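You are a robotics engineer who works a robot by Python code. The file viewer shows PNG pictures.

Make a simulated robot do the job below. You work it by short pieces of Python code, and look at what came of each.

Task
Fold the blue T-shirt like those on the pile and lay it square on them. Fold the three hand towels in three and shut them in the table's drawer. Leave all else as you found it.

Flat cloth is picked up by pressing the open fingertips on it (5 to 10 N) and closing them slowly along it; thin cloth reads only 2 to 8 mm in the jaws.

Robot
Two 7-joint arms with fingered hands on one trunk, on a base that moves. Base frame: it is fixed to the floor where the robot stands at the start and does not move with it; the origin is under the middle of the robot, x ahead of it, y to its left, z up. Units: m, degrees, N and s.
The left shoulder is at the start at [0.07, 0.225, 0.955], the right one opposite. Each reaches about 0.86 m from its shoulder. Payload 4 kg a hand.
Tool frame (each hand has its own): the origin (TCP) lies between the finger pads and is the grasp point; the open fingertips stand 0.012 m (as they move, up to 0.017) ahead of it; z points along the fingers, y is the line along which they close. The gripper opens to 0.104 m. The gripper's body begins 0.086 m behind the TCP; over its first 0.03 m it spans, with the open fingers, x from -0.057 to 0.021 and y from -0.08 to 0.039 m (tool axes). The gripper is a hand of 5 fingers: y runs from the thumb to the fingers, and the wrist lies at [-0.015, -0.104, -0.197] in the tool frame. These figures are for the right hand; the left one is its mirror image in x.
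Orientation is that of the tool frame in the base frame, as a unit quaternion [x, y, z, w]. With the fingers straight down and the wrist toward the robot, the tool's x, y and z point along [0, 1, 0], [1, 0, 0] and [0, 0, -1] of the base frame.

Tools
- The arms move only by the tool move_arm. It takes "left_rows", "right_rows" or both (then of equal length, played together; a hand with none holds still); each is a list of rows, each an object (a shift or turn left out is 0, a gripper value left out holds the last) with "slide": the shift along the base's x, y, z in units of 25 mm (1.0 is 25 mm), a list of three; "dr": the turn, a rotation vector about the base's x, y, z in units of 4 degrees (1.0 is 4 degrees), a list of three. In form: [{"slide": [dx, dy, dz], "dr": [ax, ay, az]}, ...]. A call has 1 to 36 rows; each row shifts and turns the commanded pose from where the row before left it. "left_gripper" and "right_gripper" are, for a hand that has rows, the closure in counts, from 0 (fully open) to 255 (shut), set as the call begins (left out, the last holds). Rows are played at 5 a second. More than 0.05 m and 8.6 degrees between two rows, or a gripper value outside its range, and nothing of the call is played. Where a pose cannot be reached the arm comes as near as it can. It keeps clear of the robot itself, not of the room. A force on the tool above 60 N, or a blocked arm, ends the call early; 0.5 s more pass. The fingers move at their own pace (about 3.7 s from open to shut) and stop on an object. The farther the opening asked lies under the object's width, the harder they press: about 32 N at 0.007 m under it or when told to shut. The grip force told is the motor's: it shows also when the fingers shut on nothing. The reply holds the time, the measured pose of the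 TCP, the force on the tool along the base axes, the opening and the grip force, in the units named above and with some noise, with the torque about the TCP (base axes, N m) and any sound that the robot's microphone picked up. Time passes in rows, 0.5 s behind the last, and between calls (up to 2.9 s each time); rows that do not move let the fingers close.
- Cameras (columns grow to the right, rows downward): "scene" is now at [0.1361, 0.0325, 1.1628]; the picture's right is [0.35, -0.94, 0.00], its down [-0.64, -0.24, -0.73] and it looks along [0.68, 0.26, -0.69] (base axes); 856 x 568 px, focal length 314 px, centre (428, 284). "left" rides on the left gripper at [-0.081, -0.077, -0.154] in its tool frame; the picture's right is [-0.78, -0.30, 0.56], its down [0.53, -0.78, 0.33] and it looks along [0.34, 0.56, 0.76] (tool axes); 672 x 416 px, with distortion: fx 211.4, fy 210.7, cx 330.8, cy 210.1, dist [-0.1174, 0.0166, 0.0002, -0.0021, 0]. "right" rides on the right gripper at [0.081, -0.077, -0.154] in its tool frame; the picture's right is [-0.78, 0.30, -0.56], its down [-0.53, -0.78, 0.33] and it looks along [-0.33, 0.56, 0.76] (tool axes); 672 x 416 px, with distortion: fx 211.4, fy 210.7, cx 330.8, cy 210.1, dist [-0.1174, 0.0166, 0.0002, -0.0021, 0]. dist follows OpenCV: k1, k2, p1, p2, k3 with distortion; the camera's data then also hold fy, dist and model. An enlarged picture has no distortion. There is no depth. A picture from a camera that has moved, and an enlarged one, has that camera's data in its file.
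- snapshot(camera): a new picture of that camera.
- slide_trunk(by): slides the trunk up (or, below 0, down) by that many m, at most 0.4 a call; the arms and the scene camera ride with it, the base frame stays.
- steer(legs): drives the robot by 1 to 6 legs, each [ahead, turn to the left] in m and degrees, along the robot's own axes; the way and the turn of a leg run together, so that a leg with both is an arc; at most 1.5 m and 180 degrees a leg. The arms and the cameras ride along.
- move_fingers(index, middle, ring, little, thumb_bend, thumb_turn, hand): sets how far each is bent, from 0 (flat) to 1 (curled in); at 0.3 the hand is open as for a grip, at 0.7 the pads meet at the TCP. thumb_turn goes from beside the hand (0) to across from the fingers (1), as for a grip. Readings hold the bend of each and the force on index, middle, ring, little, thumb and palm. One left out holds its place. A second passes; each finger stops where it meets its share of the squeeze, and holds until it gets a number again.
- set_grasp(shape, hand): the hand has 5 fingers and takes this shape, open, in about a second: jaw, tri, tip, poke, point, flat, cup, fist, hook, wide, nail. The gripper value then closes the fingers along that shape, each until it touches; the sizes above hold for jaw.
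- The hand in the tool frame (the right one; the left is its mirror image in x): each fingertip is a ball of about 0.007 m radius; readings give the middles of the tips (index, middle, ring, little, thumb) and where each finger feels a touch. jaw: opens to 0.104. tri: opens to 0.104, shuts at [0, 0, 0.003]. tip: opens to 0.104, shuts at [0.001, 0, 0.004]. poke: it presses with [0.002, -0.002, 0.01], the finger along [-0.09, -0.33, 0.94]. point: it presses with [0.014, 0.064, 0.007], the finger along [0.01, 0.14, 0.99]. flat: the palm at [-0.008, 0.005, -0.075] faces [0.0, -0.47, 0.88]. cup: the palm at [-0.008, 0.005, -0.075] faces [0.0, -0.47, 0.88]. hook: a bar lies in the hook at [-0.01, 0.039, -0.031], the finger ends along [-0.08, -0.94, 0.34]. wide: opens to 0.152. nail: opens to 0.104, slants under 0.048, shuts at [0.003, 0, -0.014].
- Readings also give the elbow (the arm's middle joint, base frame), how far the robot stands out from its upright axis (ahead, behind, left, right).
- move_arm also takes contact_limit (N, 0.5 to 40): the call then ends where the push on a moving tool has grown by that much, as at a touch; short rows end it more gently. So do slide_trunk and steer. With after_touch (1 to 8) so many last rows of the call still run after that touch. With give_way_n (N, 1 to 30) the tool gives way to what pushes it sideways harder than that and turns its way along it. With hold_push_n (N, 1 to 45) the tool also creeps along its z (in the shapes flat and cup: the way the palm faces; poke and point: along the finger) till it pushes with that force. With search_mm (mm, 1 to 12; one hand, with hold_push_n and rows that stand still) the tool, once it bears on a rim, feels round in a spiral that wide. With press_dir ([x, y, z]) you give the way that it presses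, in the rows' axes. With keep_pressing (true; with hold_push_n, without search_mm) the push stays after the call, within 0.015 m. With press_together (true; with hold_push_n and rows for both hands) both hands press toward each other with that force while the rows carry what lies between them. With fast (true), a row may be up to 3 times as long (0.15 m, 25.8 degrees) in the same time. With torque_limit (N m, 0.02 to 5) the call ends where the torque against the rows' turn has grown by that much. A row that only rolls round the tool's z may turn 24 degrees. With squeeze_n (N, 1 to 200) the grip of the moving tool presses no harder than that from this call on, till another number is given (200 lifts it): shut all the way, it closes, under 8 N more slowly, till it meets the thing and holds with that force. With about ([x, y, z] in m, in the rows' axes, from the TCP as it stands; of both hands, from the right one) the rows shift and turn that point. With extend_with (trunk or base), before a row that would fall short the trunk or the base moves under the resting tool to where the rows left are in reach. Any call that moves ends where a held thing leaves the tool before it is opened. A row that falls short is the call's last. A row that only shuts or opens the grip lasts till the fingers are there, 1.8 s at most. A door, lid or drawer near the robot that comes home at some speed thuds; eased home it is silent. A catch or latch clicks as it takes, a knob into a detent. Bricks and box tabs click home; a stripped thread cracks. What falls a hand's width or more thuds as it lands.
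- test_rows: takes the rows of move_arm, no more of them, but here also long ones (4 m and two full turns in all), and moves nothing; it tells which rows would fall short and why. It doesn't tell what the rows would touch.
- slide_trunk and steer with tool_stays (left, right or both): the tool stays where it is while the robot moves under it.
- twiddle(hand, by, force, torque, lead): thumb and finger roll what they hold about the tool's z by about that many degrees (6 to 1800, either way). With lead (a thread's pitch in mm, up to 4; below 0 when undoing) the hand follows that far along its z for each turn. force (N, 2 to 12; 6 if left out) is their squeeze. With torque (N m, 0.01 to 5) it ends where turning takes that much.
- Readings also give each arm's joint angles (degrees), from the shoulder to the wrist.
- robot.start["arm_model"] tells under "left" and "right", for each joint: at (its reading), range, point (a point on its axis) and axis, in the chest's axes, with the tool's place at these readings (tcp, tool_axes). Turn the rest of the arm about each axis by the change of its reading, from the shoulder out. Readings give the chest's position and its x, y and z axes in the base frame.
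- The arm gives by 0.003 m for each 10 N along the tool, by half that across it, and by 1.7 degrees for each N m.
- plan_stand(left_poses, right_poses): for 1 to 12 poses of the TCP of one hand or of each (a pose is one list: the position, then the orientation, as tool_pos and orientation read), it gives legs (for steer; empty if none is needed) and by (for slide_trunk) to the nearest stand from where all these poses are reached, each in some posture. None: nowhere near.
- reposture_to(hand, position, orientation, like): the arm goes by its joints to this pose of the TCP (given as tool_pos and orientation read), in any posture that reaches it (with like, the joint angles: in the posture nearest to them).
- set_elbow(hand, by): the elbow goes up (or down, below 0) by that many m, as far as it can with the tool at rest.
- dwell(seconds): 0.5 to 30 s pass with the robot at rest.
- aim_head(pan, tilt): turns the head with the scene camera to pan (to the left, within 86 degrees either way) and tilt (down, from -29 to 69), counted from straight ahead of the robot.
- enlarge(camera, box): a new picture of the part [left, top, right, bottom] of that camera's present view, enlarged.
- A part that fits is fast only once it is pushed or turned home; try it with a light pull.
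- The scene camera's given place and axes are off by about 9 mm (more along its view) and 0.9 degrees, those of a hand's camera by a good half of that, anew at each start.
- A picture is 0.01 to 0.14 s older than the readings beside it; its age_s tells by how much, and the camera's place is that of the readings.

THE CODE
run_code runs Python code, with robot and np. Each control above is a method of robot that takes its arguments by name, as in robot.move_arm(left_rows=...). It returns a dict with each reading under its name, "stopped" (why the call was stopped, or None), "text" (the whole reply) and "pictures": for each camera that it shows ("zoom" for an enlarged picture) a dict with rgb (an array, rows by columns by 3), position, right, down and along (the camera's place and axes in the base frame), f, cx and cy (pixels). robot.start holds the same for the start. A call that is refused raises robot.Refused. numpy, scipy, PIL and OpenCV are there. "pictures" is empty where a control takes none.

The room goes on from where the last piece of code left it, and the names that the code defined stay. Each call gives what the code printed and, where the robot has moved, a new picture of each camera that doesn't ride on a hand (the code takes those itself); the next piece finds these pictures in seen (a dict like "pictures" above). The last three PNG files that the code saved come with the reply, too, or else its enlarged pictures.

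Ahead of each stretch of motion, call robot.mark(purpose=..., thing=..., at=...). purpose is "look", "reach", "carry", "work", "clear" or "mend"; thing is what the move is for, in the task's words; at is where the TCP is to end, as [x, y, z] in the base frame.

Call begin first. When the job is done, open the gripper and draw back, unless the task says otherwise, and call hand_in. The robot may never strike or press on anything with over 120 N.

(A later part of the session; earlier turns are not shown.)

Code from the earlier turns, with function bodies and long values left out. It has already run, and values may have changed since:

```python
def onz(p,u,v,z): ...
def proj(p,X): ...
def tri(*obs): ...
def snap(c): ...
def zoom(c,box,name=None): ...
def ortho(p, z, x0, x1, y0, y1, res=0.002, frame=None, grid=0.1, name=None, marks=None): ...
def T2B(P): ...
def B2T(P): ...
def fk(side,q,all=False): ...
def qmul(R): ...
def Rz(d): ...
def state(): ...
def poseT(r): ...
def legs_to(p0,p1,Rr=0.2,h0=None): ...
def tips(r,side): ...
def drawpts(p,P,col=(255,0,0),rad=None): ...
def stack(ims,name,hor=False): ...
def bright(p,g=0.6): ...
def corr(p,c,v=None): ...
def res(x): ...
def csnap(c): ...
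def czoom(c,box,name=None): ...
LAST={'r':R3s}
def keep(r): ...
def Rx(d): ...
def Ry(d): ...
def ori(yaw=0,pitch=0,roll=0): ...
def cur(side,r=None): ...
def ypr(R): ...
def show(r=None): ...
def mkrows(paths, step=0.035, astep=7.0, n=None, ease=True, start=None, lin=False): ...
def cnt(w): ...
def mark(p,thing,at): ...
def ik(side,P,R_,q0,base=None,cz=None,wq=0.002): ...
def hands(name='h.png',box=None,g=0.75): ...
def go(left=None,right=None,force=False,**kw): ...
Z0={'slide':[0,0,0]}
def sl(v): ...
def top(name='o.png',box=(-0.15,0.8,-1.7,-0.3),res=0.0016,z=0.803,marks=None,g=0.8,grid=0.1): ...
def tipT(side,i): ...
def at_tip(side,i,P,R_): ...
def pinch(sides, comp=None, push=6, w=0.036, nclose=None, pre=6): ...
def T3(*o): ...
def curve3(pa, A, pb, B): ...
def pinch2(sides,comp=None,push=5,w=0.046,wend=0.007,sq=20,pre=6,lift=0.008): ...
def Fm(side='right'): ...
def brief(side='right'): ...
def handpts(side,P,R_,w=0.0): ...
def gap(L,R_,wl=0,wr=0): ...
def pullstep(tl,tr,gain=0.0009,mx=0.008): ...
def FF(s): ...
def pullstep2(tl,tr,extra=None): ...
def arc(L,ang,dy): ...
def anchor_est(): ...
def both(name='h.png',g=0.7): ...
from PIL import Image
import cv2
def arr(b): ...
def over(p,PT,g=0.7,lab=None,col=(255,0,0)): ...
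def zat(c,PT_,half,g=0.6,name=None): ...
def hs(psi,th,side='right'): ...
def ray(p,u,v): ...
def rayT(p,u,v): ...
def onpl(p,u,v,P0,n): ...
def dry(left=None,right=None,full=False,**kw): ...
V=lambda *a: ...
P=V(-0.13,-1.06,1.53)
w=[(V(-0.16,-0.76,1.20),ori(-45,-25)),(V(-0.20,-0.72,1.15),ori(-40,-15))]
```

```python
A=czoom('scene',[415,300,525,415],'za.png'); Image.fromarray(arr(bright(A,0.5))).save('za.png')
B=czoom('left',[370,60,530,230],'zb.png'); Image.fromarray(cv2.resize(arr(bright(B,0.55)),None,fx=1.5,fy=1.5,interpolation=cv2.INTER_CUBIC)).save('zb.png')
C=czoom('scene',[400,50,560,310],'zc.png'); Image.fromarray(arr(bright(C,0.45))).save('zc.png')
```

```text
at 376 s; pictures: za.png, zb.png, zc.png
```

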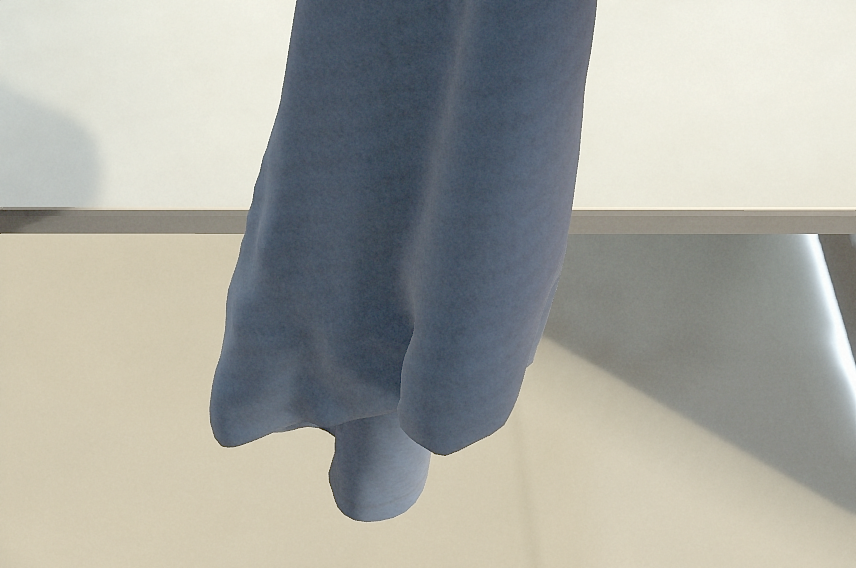

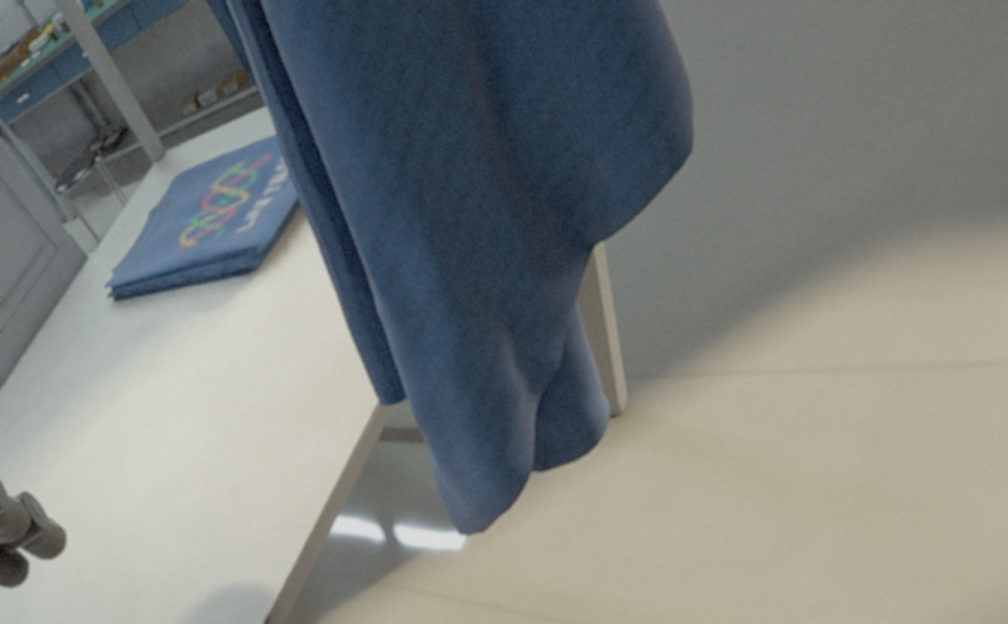

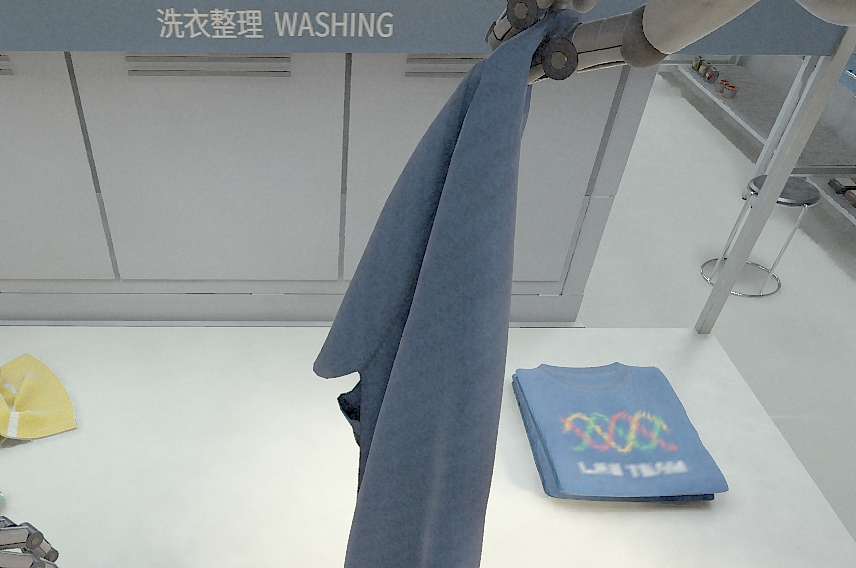

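```python
k=1.5
G=cur('right')[0]
def tq(nm,*o):
    P_,e=T3(*o); print(nm,np.round(P_,3),np.round(e,4),'d=%.3f'%np.linalg.norm(P_-G)); return P_
tq('Lfront',(A,225,445),(B,470/k,533/k))
tq('Rfront',(A,443,454),(B,692/k,150/k))
tq('low',(A,370,520),(B,595/k,447/k))
tq('low2',(A,335,497),(B,535/k,470/k))
tq('notch',(A,398,412),(B,592/k,245/k))
for z in (1.0,0.95,0.9,0.85,0.8):
    q=onpl(B,390/k,403/k,(0,0,z),(0,0,1)); print(z,np.round(q,3),np.round(proj(A,T2B(q))),np.linalg.norm(q-G).round(3))
D=czoom('right',[110,230,360,415],'zd.png'); Image.fromarray(cv2.resize(arr(bright(D,0.5)),None,fx=1.5,fy=1.5,interpolation=cv2.INTER_CUBIC)).save('zd.png')
```

```text
Lfront [-0.154 -0.971  0.824] [0.0083 0.0083] d=0.711
Rfront [-0.256 -1.053  1.037] [0.0011 0.0011] d=0.508
low [-0.205 -1.044  0.837] [0.0028 0.0028] d=0.697
low2 [-0.18  -1.028  0.826] [0.0105 0.0105] d=0.706
notch [-0.222 -1.041  1.005] [0.0032 0.0032] d=0.533
1.0 [-0.153 -0.946  1.   ] [173. 262.] 0.542
0.95 [-0.119 -0.989  0.95 ] [264. 252.] 0.584
0.9 [-0.086 -1.032  0.9  ] [342. 243.] 0.632
0.85 [-0.053 -1.075  0.85 ] [408. 236.] 0.684
0.8 [-0.019 -1.118  0.8  ] [467. 229.] 0.74
at 378 s; pictures: zd.png
```

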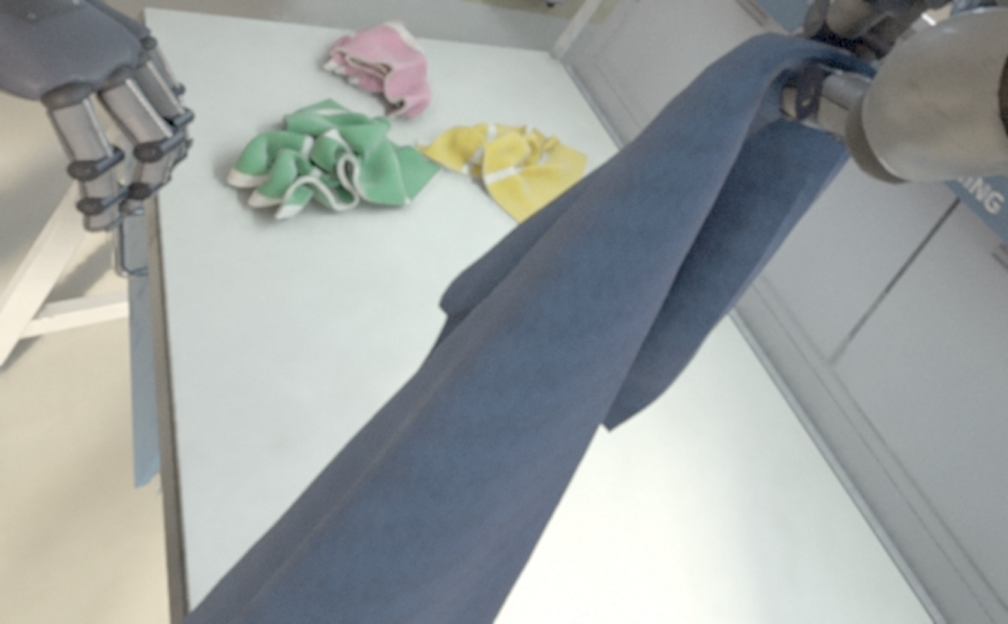

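```python
wr=[(V(-0.14,-1.02,1.68),ori(100,-50))]
wl=[(V(-0.15,-0.80,1.04),hs(-85,-30,'left'))]
print(dry(left=wl,right=wr))
mark('reach','blue T-shirt',wl[-1][0])
r=go(left=wl,right=wr,lg=cnt(0.055),n=16,still=5)
both()
```

```text
(12, 'every row is in reach')
t 382.0 stopped: None | base [-0.646 -0.96   0.4  ] chest z 1.4265
  left [-0.1489 -0.8011  1.0401] ypr [  5.2  -0.1 -59.8] F [ 1.3 -0.1  2.3] w 0.0552 g 0.1 ff [0.0, 0.0, 0.0, 0.0, 0.0, 0.0] q [32.1, 60.4, -72.0, 100.1, 54.0, 3.5, 71.9] elb [-0.48 -0.46  1.28]
  right [-0.1397 -1.0203  1.6802] ypr [100.5 -50.   -0.2] F [ 2.9  0.1 -3.4] w 0.0 g 31.8 ff [0.0, 0.0, 0.1, 0.0, 0.1, 0.1] q [93.5, 11.7, -11.8, 59.2, 113.5, -93.7, -29.5] elb [-0.25 -1.25  1.47]
   ["left joints allow a turn about the tool's z of: [360.0, -170.0]", "right joints allow a turn about the tool's z of: [160.0, -30.0]"]
at 382 s; pictures: scene, h.png
```

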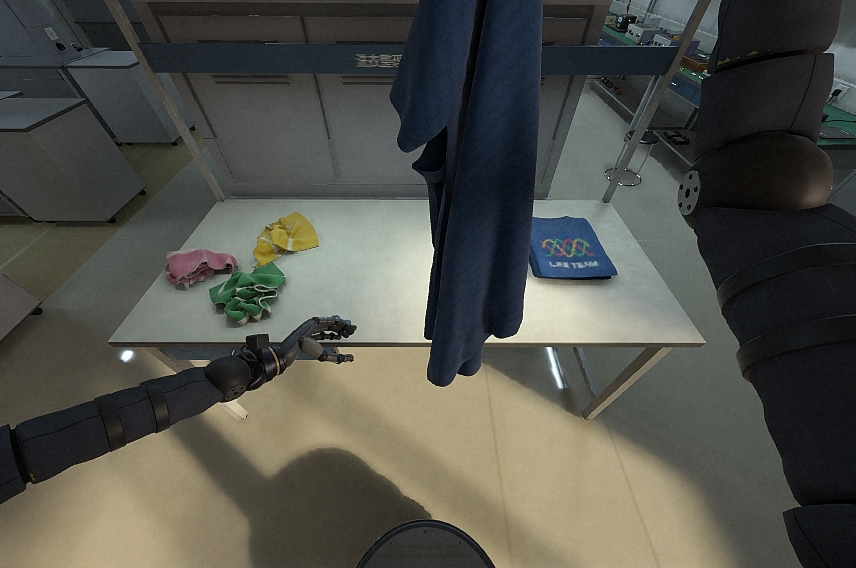

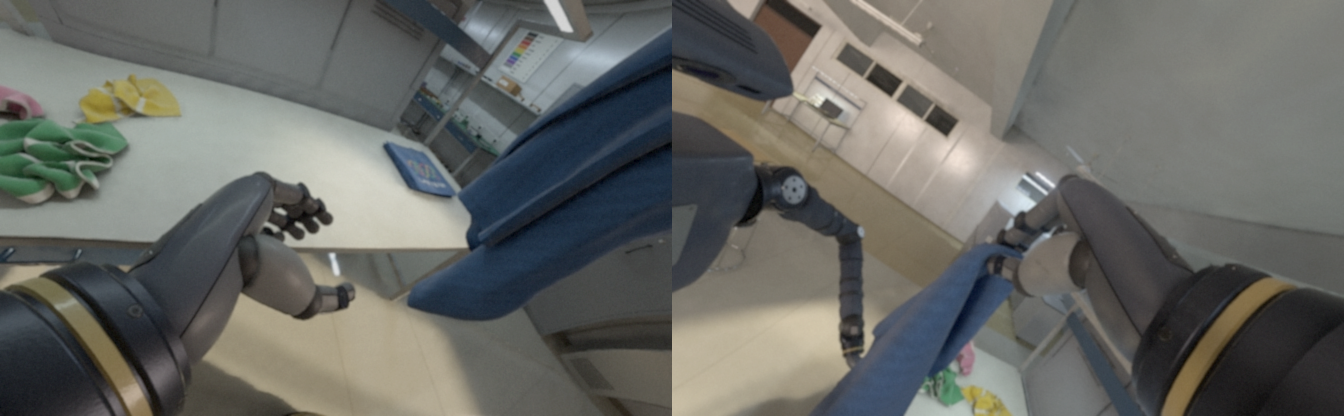

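```python
B=czoom('left',[400,110,620,335],'zb.png'); Image.fromarray(cv2.resize(arr(bright(B,0.5)),None,fx=1.5,fy=1.5,interpolation=cv2.INTER_CUBIC)).save('zb.png')
A=czoom('scene',[405,270,535,395],'za.png'); Image.fromarray(arr(bright(A,0.45))).save('za.png')
C=czoom('scene',[370,0,560,280],'zc.png'); Image.fromarray(arr(bright(C,0.45))).save('zc.png')
```

```text
at 382 s; pictures: zb.png, za.png, zc.png
```

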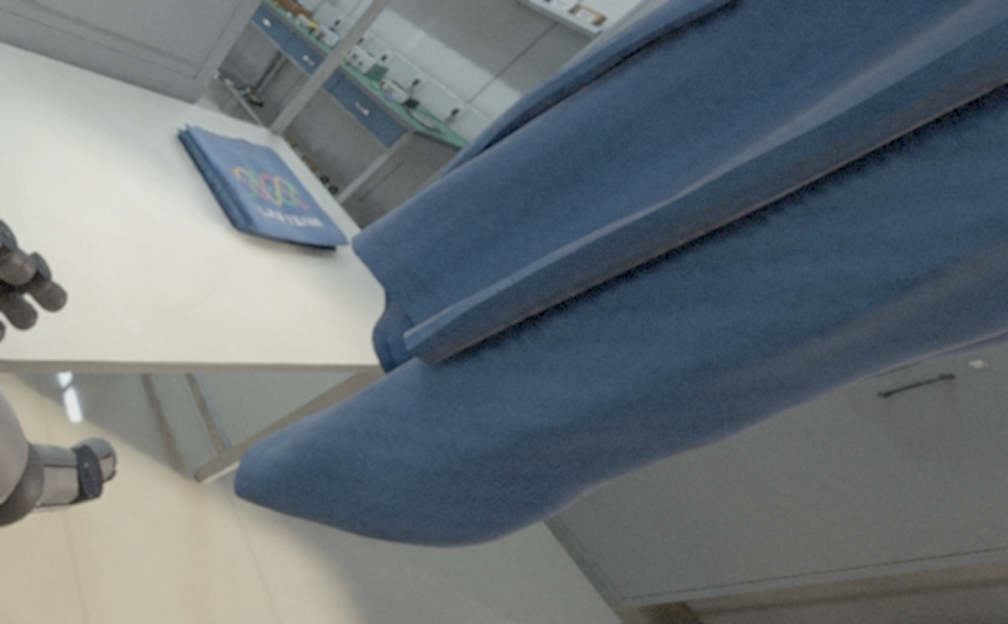

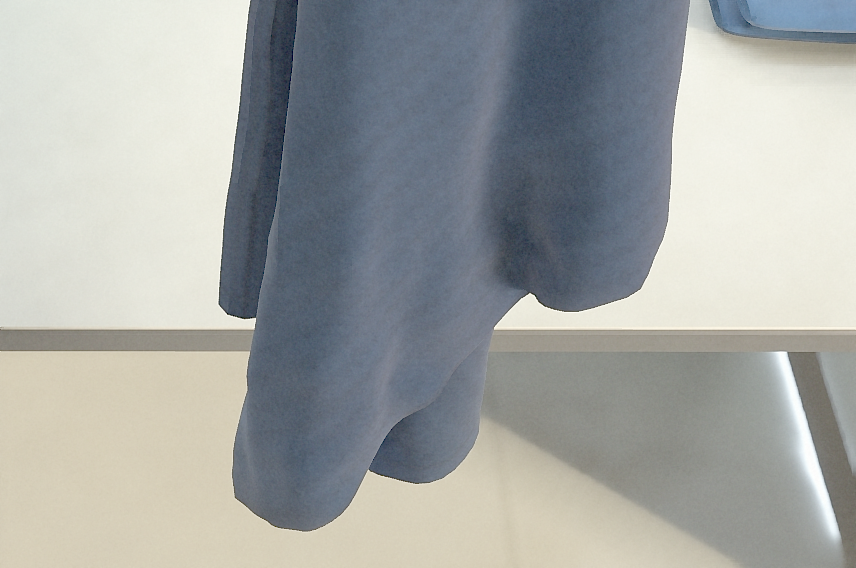

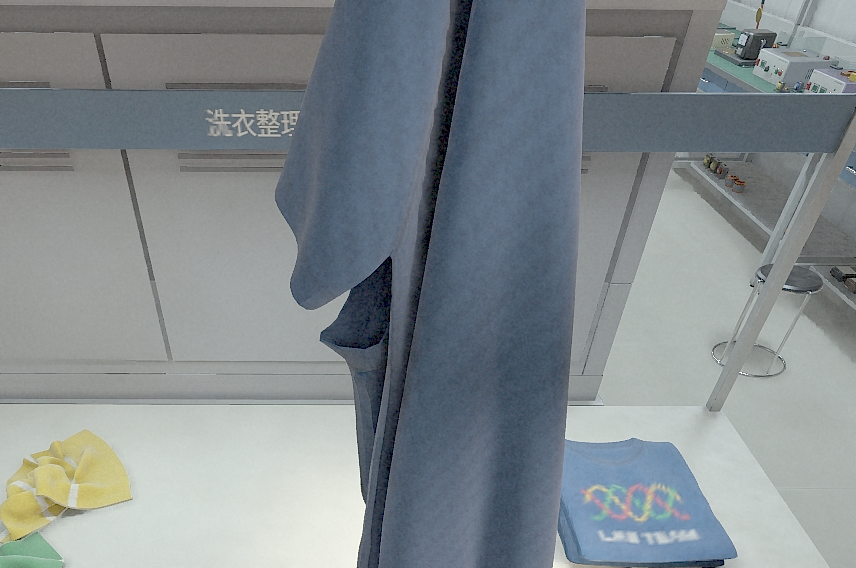

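```python
G=cur('right')[0]
c1=tq('rib a',(A,220,303),(B,404/k,338/k))
c2=tq('rib b',(A,245,317),(B,435/k,363/k))
tq('rib b2',(A,230,315),(B,412/k,352/k))
tq('front tip',(A,300,531),(B,236/k,492/k))
tq('front tip2',(A,235,497),(B,240/k,460/k))
# front-sheet left fold and ribbon edges as curves
ea=[(234,490),(240,420),(254,330),(268,240),(285,120),(297,0)]
eb=[(245,455),(300,415),(400,365),(440,360),(560,303),(700,238),(1000,88)]
try: print(np.round(curve3(A,np.array(ea,float),B,np.array(eb,float)/k),3))
except Exception as e: print(e)
ra=[(220,300),(228,200),(240,100),(250,0)]
rb=[(404,335),(500,280),(600,232),(690,190),(800,115),(990,0)]
try: print(np.round(curve3(A,np.array(ra,float),B,np.array(rb,float)/k),3))
except Exception as e: print(e)
B2=zat('left',c1,32,0.45,'zb.png'); A2=zat('scene',c1,20,0.4,'za.png')
```

```text
rib a [-0.162 -0.959  1.085] [0.0016 0.0016] d=0.599
rib b [-0.173 -0.97   1.085] [0.001 0.001] d=0.598
rib b2 [-0.167 -0.964  1.082] [0.001 0.001] d=0.602
front tip [-0.182 -1.002  0.9  ] [0.0046 0.0046] d=0.782
front tip2 [-0.178 -0.968  0.946] [0.0104 0.0104] d=0.738
(np.float64(234.0), np.float64(490.0)) [-0.1773 -0.9675  0.9519] [0.0105, 0.0105]
(np.float64(240.0), np.float64(420.0)) [-0.1661 -0.9688  0.9814] [0.0, 0.0]
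(np.float64(254.0), np.float64(330.0)) [-0.1654 -0.9744  1.0641] [0.0002, 0.0002]
(np.float64(268.0), np.float64(240.0)) [-0.1754 -0.9786  1.1495] [0.0001, 0.0001]
(np.float64(285.0), np.float64(120.0)) [-0.1771 -0.983   1.2264] [0.0002, 0.0002]
(np.float64(297.0), np.float64(0.0)) [-0.161  -0.9921  1.2453] [0.0191, 0.0191]
unsupported operand type(s) for *: 'NoneType' and 'float'
(np.float64(220.0), np.float64(300.0)) [-0.161  -0.9592  1.0854] [0.0016, 0.0016]
(np.float64(228.0), np.float64(200.0)) [-0.1638 -0.9627  1.1602] [0.0001, 0.0001]
(np.float64(240.0), np.float64(100.0)) [-0.163  -0.967   1.2212] [0.0, 0.0]
(np.float64(250.0), np.float64(0.0)) [-0.1529 -0.9739  1.2498] [0.0101, 0.0101]
unsupported operand type(s) for *: 'NoneType' and 'float'
at 382 s; pictures: zb.png, za.png
```

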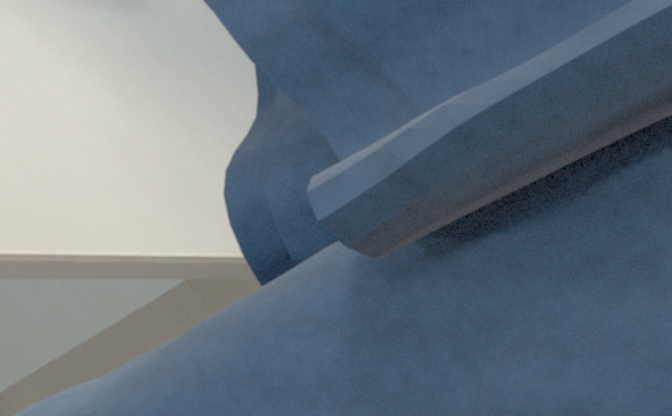

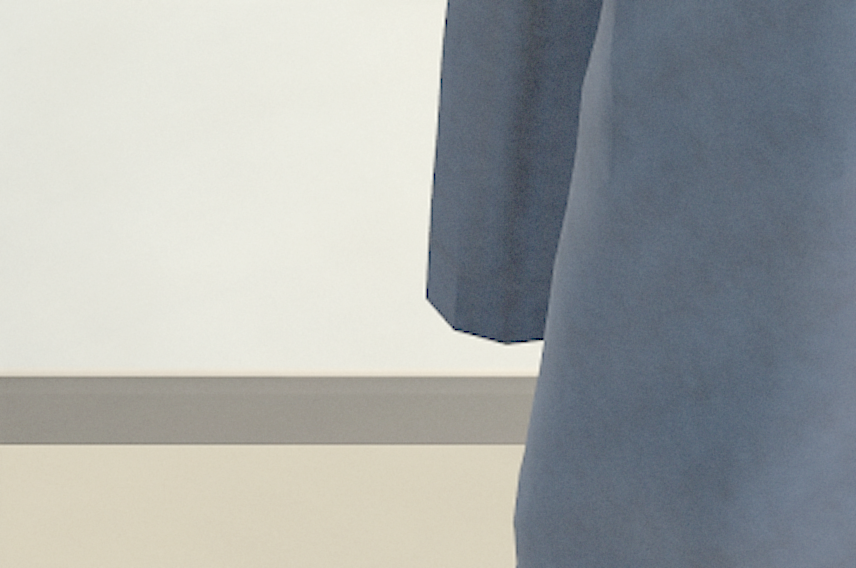

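```python
P=V(-0.166,-0.925,1.112)
mark('reach','blue T-shirt',(-0.164,-0.972,1.103))
r=go(left=[(P,hs(-88,-20,'left'))],lg=cnt(0.032),still=2)
B=zat('left',V(-0.165,-0.965,1.10),75,0.5,'zb.png'); A=zat('scene',V(-0.165,-0.955,1.10),36,0.42,'za.png')
```

```text
t 383.9 stopped: None | base [-0.646 -0.96   0.4  ] chest z 1.4267
  left [-0.1665 -0.9247  1.1125] ypr [  2.1   0.3 -69.9] F [2.6 0.5 1. ] w 0.0308 g 0.0 ff [0.0, 0.1, 0.0, 0.0, 0.0, 0.0] q [17.7, 44.8, -49.4, 110.9, 43.7, -13.1, 76.0] elb [-0.49 -0.51  1.2 ]
  right [-0.1397 -1.0201  1.6801] ypr [100.5 -50.   -0.2] F [ 2.5 -1.1 -4.5] w 0.0 g 32.1 ff [0.0, 0.0, 0.0, 0.0, 0.1, 0.0] q [93.4, 11.7, -11.8, 59.3, 113.5, -93.7, -29.5] elb [-0.25 -1.25  1.47]
   ["left joints allow a turn about the tool's z of: [360.0, -150.0]"]
at 384 s; pictures: scene, zb.png, za.png
```

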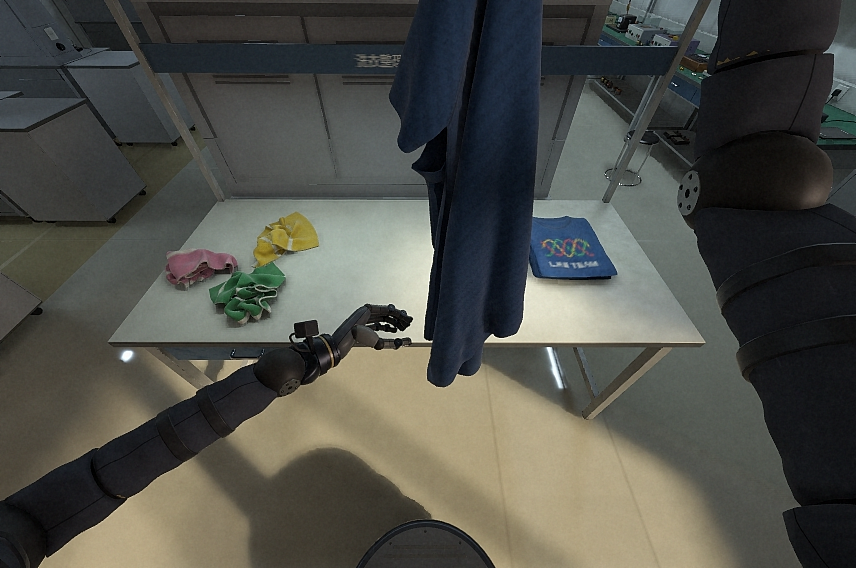

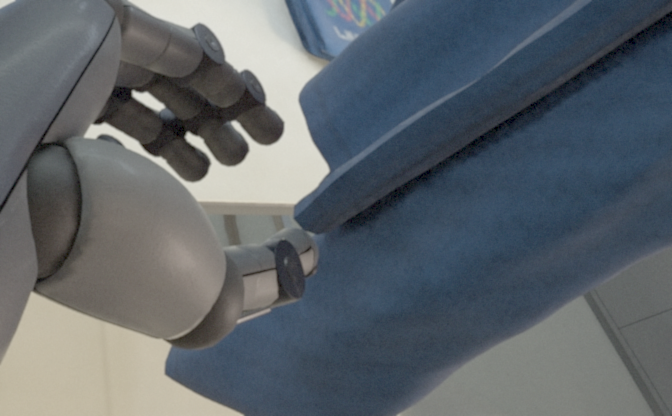

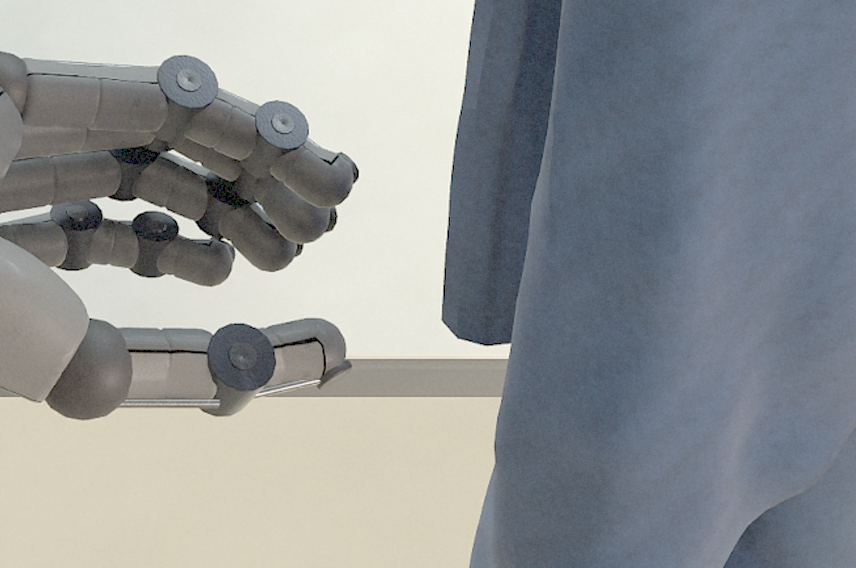

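```python
tq('a',(A,443,320),(B,294,209)); tq('m',(A,460,338),(B,298,223)); tq('b',(A,500,345),(B,322,234))
tq('index',(A,328,180),(B,263,123)); tq('thumb',(A,322,343),(B,297,252))
print([np.round(B2T(np.array(x)),3) for x in tips(LAST['r'],'left')])
print('far fold',tq('ff',(B2,205,0),(B,300,95)))
```

```text
a [-0.165 -0.959  1.086] [0.0013 0.0013] d=0.598
m [-0.169 -0.963  1.082] [0.0006 0.0006] d=0.602
b [-0.173 -0.973  1.084] [0.0006 0.0006] d=0.599
index [-0.145 -0.93   1.116] [0. 0.] d=0.572
thumb [-0.192 -0.93   1.114] [0.0014 0.0014] d=0.576
[array([-0.144, -0.931,  1.116]), array([-0.144, -0.925,  1.101]), array([-0.143, -0.915,  1.087]), array([-0.142, -0.898,  1.076]), array([-0.19 , -0.929,  1.112])]
ff [-0.103 -0.989  1.083] [0.0042 0.0042] d=0.599
far fold [-0.1029 -0.9892  1.0832]
at 384 s; pictures: none, as the robot has not moved
```

```python
P=V(-0.166,-0.974,1.101)
r=go(left=[(P,hs(-88,-18,'left'))],step=0.02,quiet=True)
r=keep(robot.move_arm(left_rows=[Z0]*7,left_gripper=255)); brief('left')
mark('mend','blue T-shirt',(-0.16,-0.84,1.15))
r=go(left=[(V(-0.16,-0.84,1.15),hs(-88,-35,'left'))],still=3)
B=zat('left',V(-0.16,-0.86,1.15),90,0.5,'zb.png'); A=zat('scene',V(-0.16,-0.88,1.15),70,0.45,'za.png')
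```

```text
left [-0.1659 -0.9742  1.1004] F [2.3 0.5 0.7] g 32.3 tips y [ 0.0045  0.0019 -0.0061] 
t 390.5 stopped: None | base [-0.646 -0.96   0.4  ] chest z 1.4267
  left [-0.1596 -0.8399  1.1509] ypr [  2.3  -0.2 -55.2] F [ 2.1 -2.2 -0.2] w 0.0 g 31.9 ff [0.1, 0.1, 0.0, 0.0, 0.0, 0.0] q [24.0, 60.2, -46.1, 119.3, 52.8, -25.3, 72.3] elb [-0.49 -0.46  1.27]
  right [-0.1394 -1.0206  1.68  ] ypr [100.5 -50.   -0.2] F [ 1.8 -3.2 -2.7] w 0.0 g 31.5 ff [0.0, 0.0, 0.0, 0.0, 0.1, 0.0] q [93.5, 11.7, -11.8, 59.2, 113.5, -93.7, -29.5] elb [-0.25 -1.25  1.47]
   ["left joints allow a turn about the tool's z of: [10.0, -130.0]"]
at 391 s; pictures: scene, zb.png, za.png
```

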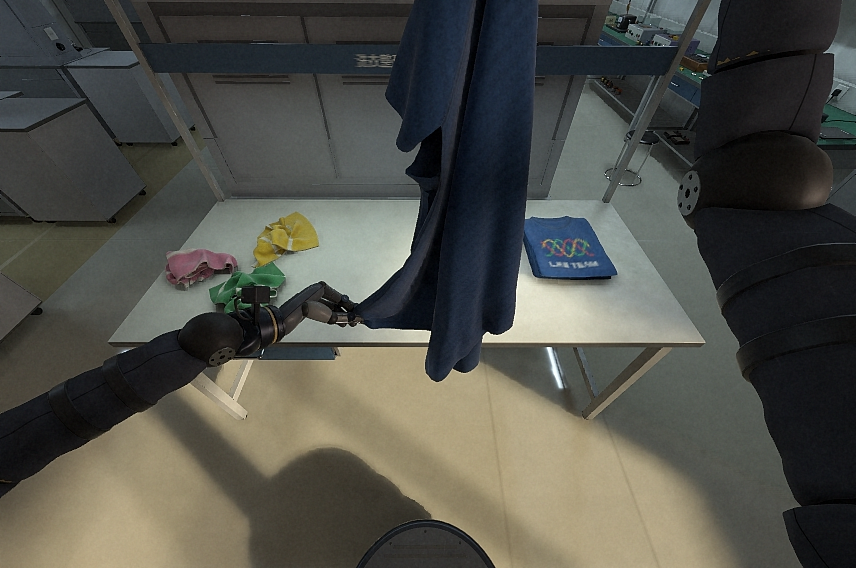

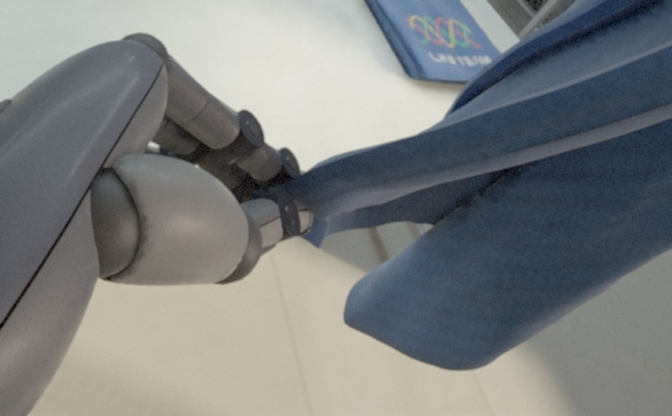

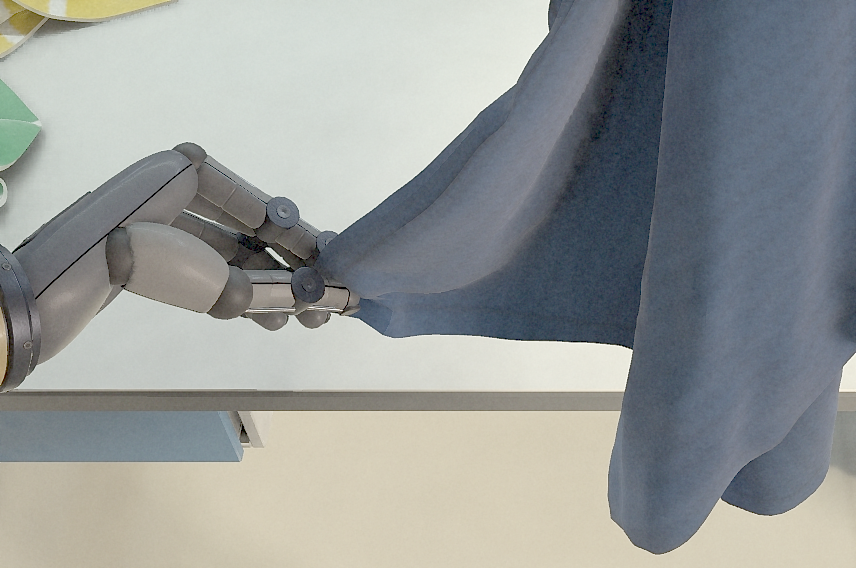

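```python
wl=[(V(-0.14,-0.76,1.22),ori(-15,-10,-20)),(V(-0.13,-0.68,1.30),ori(-12,-25))]
wr=[(V(-0.13,-1.15,1.52),ori(55,-40)),(V(-0.13,-1.25,1.30),ori(12,-25))]
print(dry(left=wl,right=wr))
mark('mend','blue T-shirt',(-0.13,-0.965,1.30))
r=go(left=wl,right=wr,still=4)
p=csnap('scene'); Image.fromarray(arr(bright(czoom('scene',[190,130,680,450],'za.png'),0.5))).save('za.png')
both()
```

```text
(16, 'every row is in reach')
t 396.5 stopped: None | base [-0.646 -0.96   0.4  ] chest z 1.4264
  left [-0.13   -0.6804  1.2992] ypr [-12.2 -24.7  -0.1] F [ 0.6 -3.6 -0.8] w 0.0 g 32.3 ff [0.0, 0.0, 0.0, 0.0, 0.0, 0.0] q [48.9, 81.4, -44.4, 132.1, 46.3, -49.7, 49.8] elb [-0.52 -0.41  1.4 ]
  right [-0.13   -1.2503  1.3008] ypr [ 11.9 -25.    0. ] F [ 1.9  0.2 -1. ] w 0.0 g 31.9 ff [0.1, 0.1, 0.0, 0.1, 0.0, 0.1] q [17.9, 52.4, 2.4, 131.8, 47.3, -73.2, 23.4] elb [-0.5  -1.45  1.24]
   ["left joints allow a turn about the tool's z of: [220.0, -120.0]", "right joints allow a turn about the tool's z of: [60.0, -210.0]"]
at 398 s; pictures: scene, za.png, h.png
```

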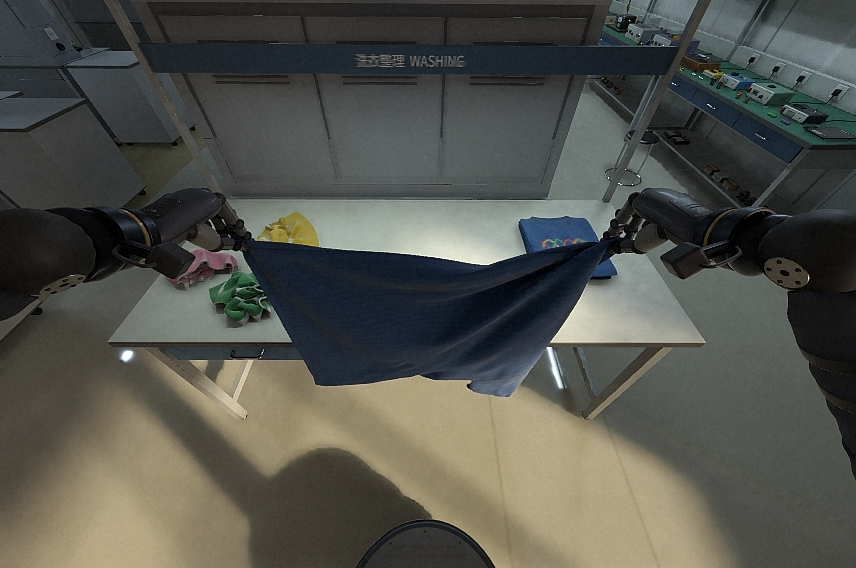

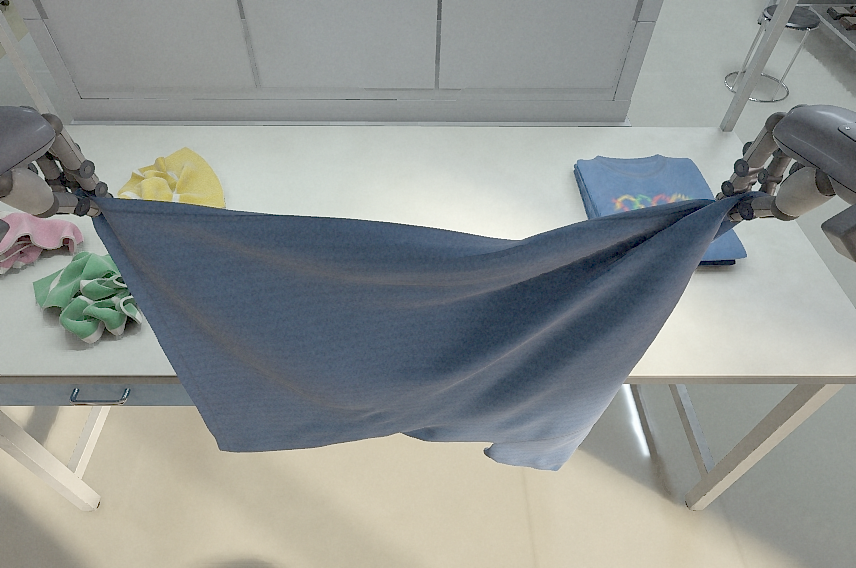

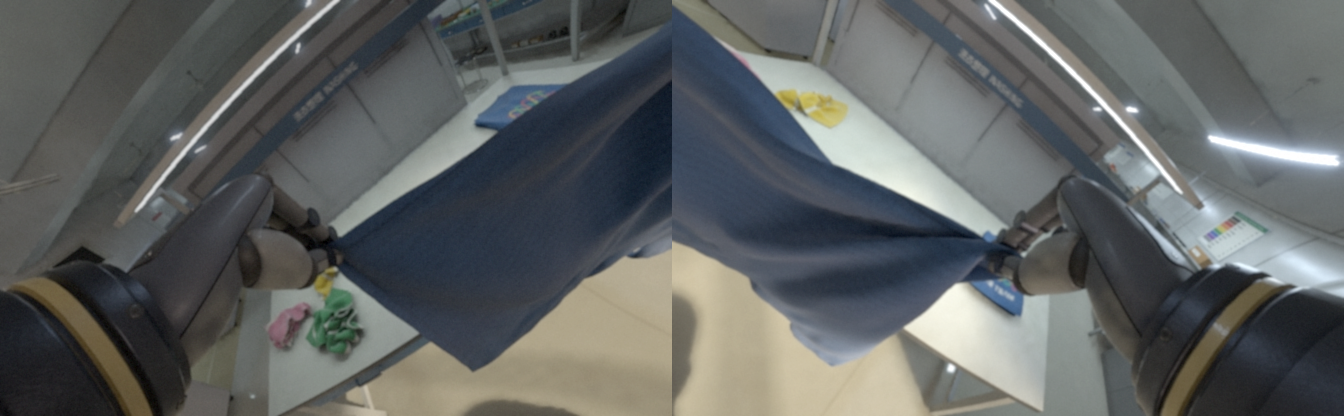

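```python
mark('work','blue T-shirt',(-0.13,-0.96,1.30))
r=go(left=[(V(-0.13,-0.655,1.30),ori(-12,-25))],right=[(V(-0.13,-1.272,1.30),ori(5,-20))],n=5,still=4)
A=czoom('scene',[190,150,690,450],'za.png'); Image.fromarray(arr(bright(A,0.5))).save('za.png')
B=czoom('right',[0,100,400,410],'zb.png'); Image.fromarray(cv2.resize(arr(bright(B,0.55)),None,fx=1.5,fy=1.5,interpolation=cv2.INTER_CUBIC)).save('zb.png')
```

```text
t 399.9 stopped: None | base [-0.646 -0.96   0.4  ] chest z 1.4264
  left [-0.1298 -0.6545  1.2999] ypr [-11.8 -25.2   0.1] F [ 1.6 -3.7  0.1] w 0.0 g 32.3 ff [0.0, 0.0, 0.1, 0.1, 0.1, 0.0] q [47.4, 86.4, -44.5, 130.4, 48.6, -43.6, 48.3] elb [-0.54 -0.41  1.41]
  right [-0.1302 -1.272   1.2995] ypr [  5.2 -20.   -0. ] F [ 2.5  4.5 -0.4] w 0.0 g 32.1 ff [0.0, 0.1, 0.0, 0.0, 0.0, 0.0] q [22.3, 53.9, -0.2, 130.4, 45.5, -81.0, 28.7] elb [-0.48 -1.45  1.25]
   ["left joints allow a turn about the tool's z of: [210.0, -120.0]", "right joints allow a turn about the tool's z of: [50.0, -210.0]"]
at 401 s; pictures: scene, za.png, zb.png
```

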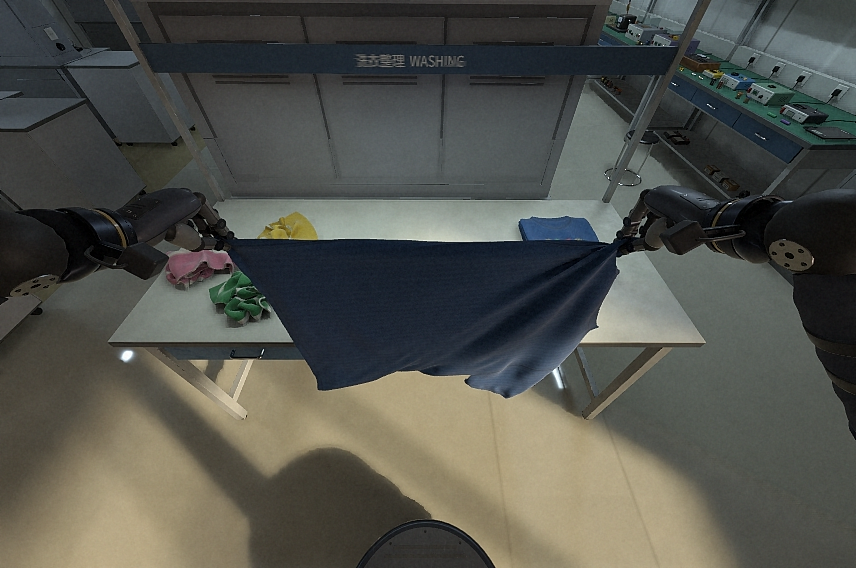

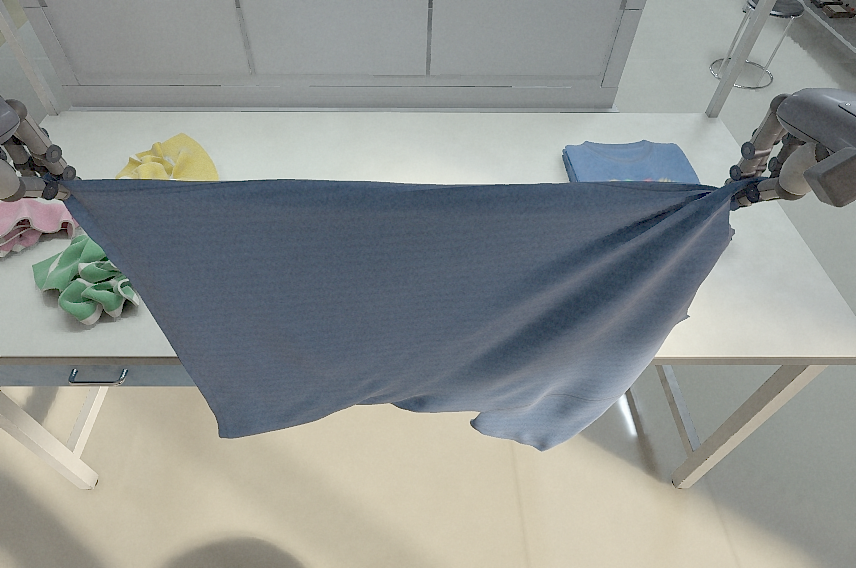

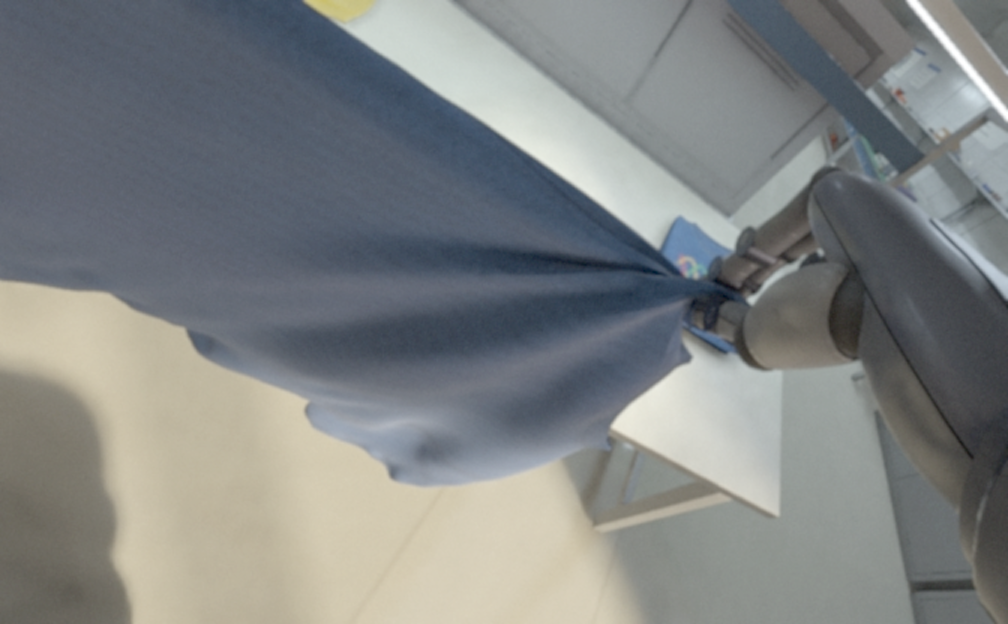

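```python
G=cur('right')[0]; GL=cur('left')[0]
n1=tq('neck1',(A,734,233),(B,690/k,358/k))
n2=tq('neck2',(A,689,317),(B,612/k,447/k))
s1=tq('S1 tip',(A,543,450),(B,392/k,480/k))
s2=tq('S1 cuff',(A,472,422),(B,307/k,408/k))
C=czoom('left',[300,150,660,415],'zc.png'); Image.fromarray(cv2.resize(arr(bright(C,0.55)),None,fx=1.5,fy=1.5,interpolation=cv2.INTER_CUBIC)).save('zc.png')
for q in (n1,n2,s1,s2): print(np.linalg.norm(q-GL).round(3))
```

```text
neck1 [-0.125 -1.298  1.232] [0.0017 0.0017] d=0.073
neck2 [-0.137 -1.311  1.096] [0.0101 0.0101] d=0.208
S1 tip [-0.158 -1.188  0.766] [0.0003 0.0003] d=0.541
S1 cuff [-0.139 -1.07   0.824] [0.0018 0.0018] d=0.516
0.647
0.688
0.755
0.632
at 402 s; pictures: zc.png
```

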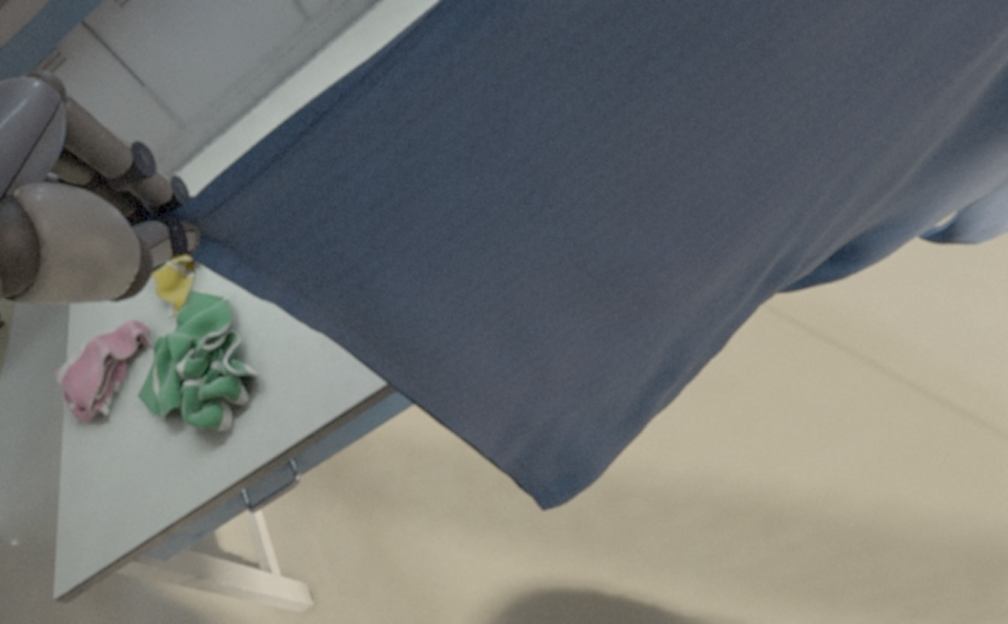

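```python
mark('carry','blue T-shirt',(0.30,-0.94,1.05))
keep(robot.slide_trunk(by=-0.22))
r=go(left=[(V(-0.13,-0.638,1.08),ori(-10,-28))],right=[(V(-0.13,-1.249,1.03),ori(5,-25))],n=5,quiet=True)
keep(robot.steer(legs=[[0.42,0]])); show()
keep(robot.aim_head(pan=0,tilt=52))
both()
```

```text
t 409.8 stopped: None | base [-0.227 -0.962  0.1  ] chest z 1.2071
  left [ 0.2883 -0.6371  1.0795] ypr [-10.  -27.7  -0. ] F [ 2.4 -3.1  0.4] w 0.0 g 32.2 ff [0.0, 0.0, 0.1, 0.0, 0.0, 0.0] q [46.6, 90.3, -47.0, 130.5, 43.0, -38.3, 53.9] elb [-0.14 -0.41  1.21]
  right [ 0.2884 -1.2484  1.0299] ypr [  5.  -24.7   0.1] F [ 1.8  2.3 -1.7] w 0.0 g 32.0 ff [0.1, 0.0, 0.0, 0.0, 0.0, 0.0] q [10.6, 48.1, -1.0, 133.6, 32.1, -71.5, 29.5] elb [-0.1  -1.43  0.99]
at 411 s; pictures: scene, h.png
```

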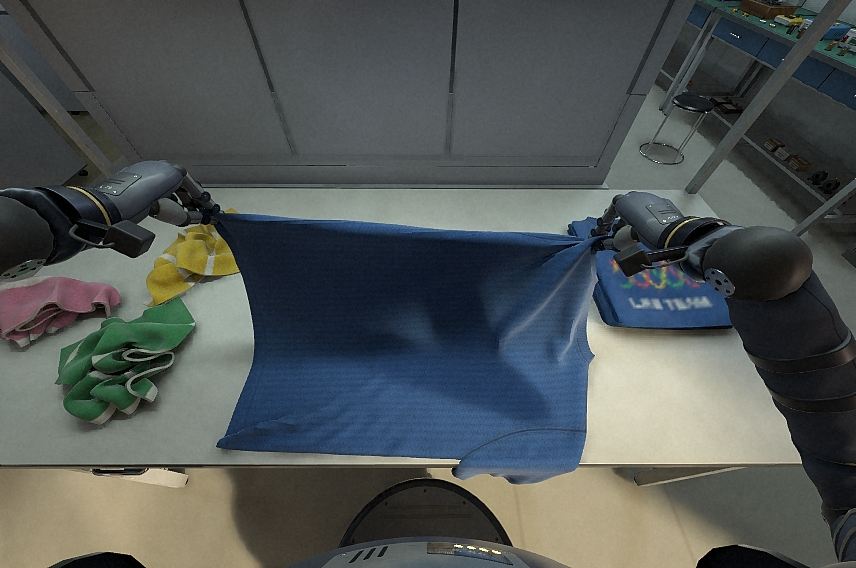

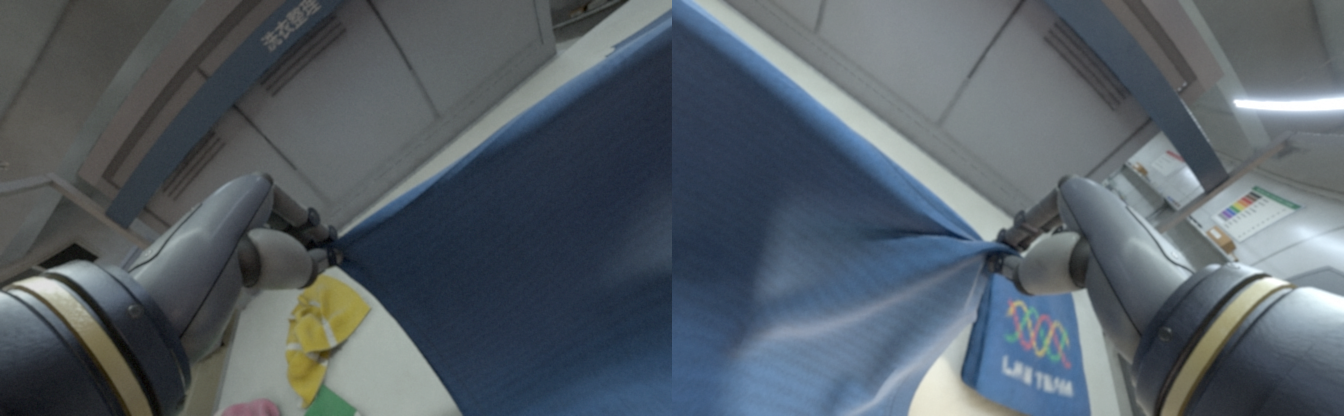

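```python
wl=[(V(0.43,-0.638,1.045),ori(-10,-30)),(V(0.43,-0.638,1.02),ori(-10,-30)),(V(0.385,-0.638,0.975),ori(-10,-28)),(V(0.29,-0.638,0.875),ori(-10,-25))]
wr=[(V(0.405,-1.249,1.02),ori(5,-28)),(V(0.405,-1.249,0.995),ori(5,-28)),(V(0.355,-1.249,0.955),ori(5,-25)),(V(0.255,-1.249,0.86),ori(5,-20))]
print(dry(left=wl,right=wr,step=0.022))
mark('work','blue T-shirt',(0.27,-0.94,0.86))
r=go(left=wl,right=wr,step=0.022,still=2)
top('o.png',box=(-0.1,0.7,-1.5,-0.45),res=0.001)
both()
```

```text
(19, 'every row is in reach')
t 415.8 stopped: None | base [-0.227 -0.962  0.1  ] chest z 1.2073
  left [ 0.29   -0.6379  0.8748] ypr [-10.1 -25.2  -0.1] F [ 2.2 -1.7  2.3] w 0.0 g 32.4 ff [0.0, 0.0, 0.0, 0.0, 0.1, 0.1] q [8.7, 73.2, -37.6, 117.2, 0.6, -28.4, 71.4] elb [-0.13 -0.42  1.1 ]
  right [ 0.2549 -1.2487  0.8603] ypr [  5.  -19.9   0.1] F [ 2.5  1.9 -0.1] w 0.0 g 32.3 ff [0.1, 0.1, 0.1, 0.0, 0.1, 0.1] q [-12.1, 41.5, -4.7, 125.2, 16.4, -49.3, 27.9] elb [-0.19 -1.4   0.96]
   ["left joints allow a turn about the tool's z of: [20.0, -110.0]", "right joints allow a turn about the tool's z of: [80.0, -40.0]"]
at 416 s; pictures: scene, o.png, h.png
```

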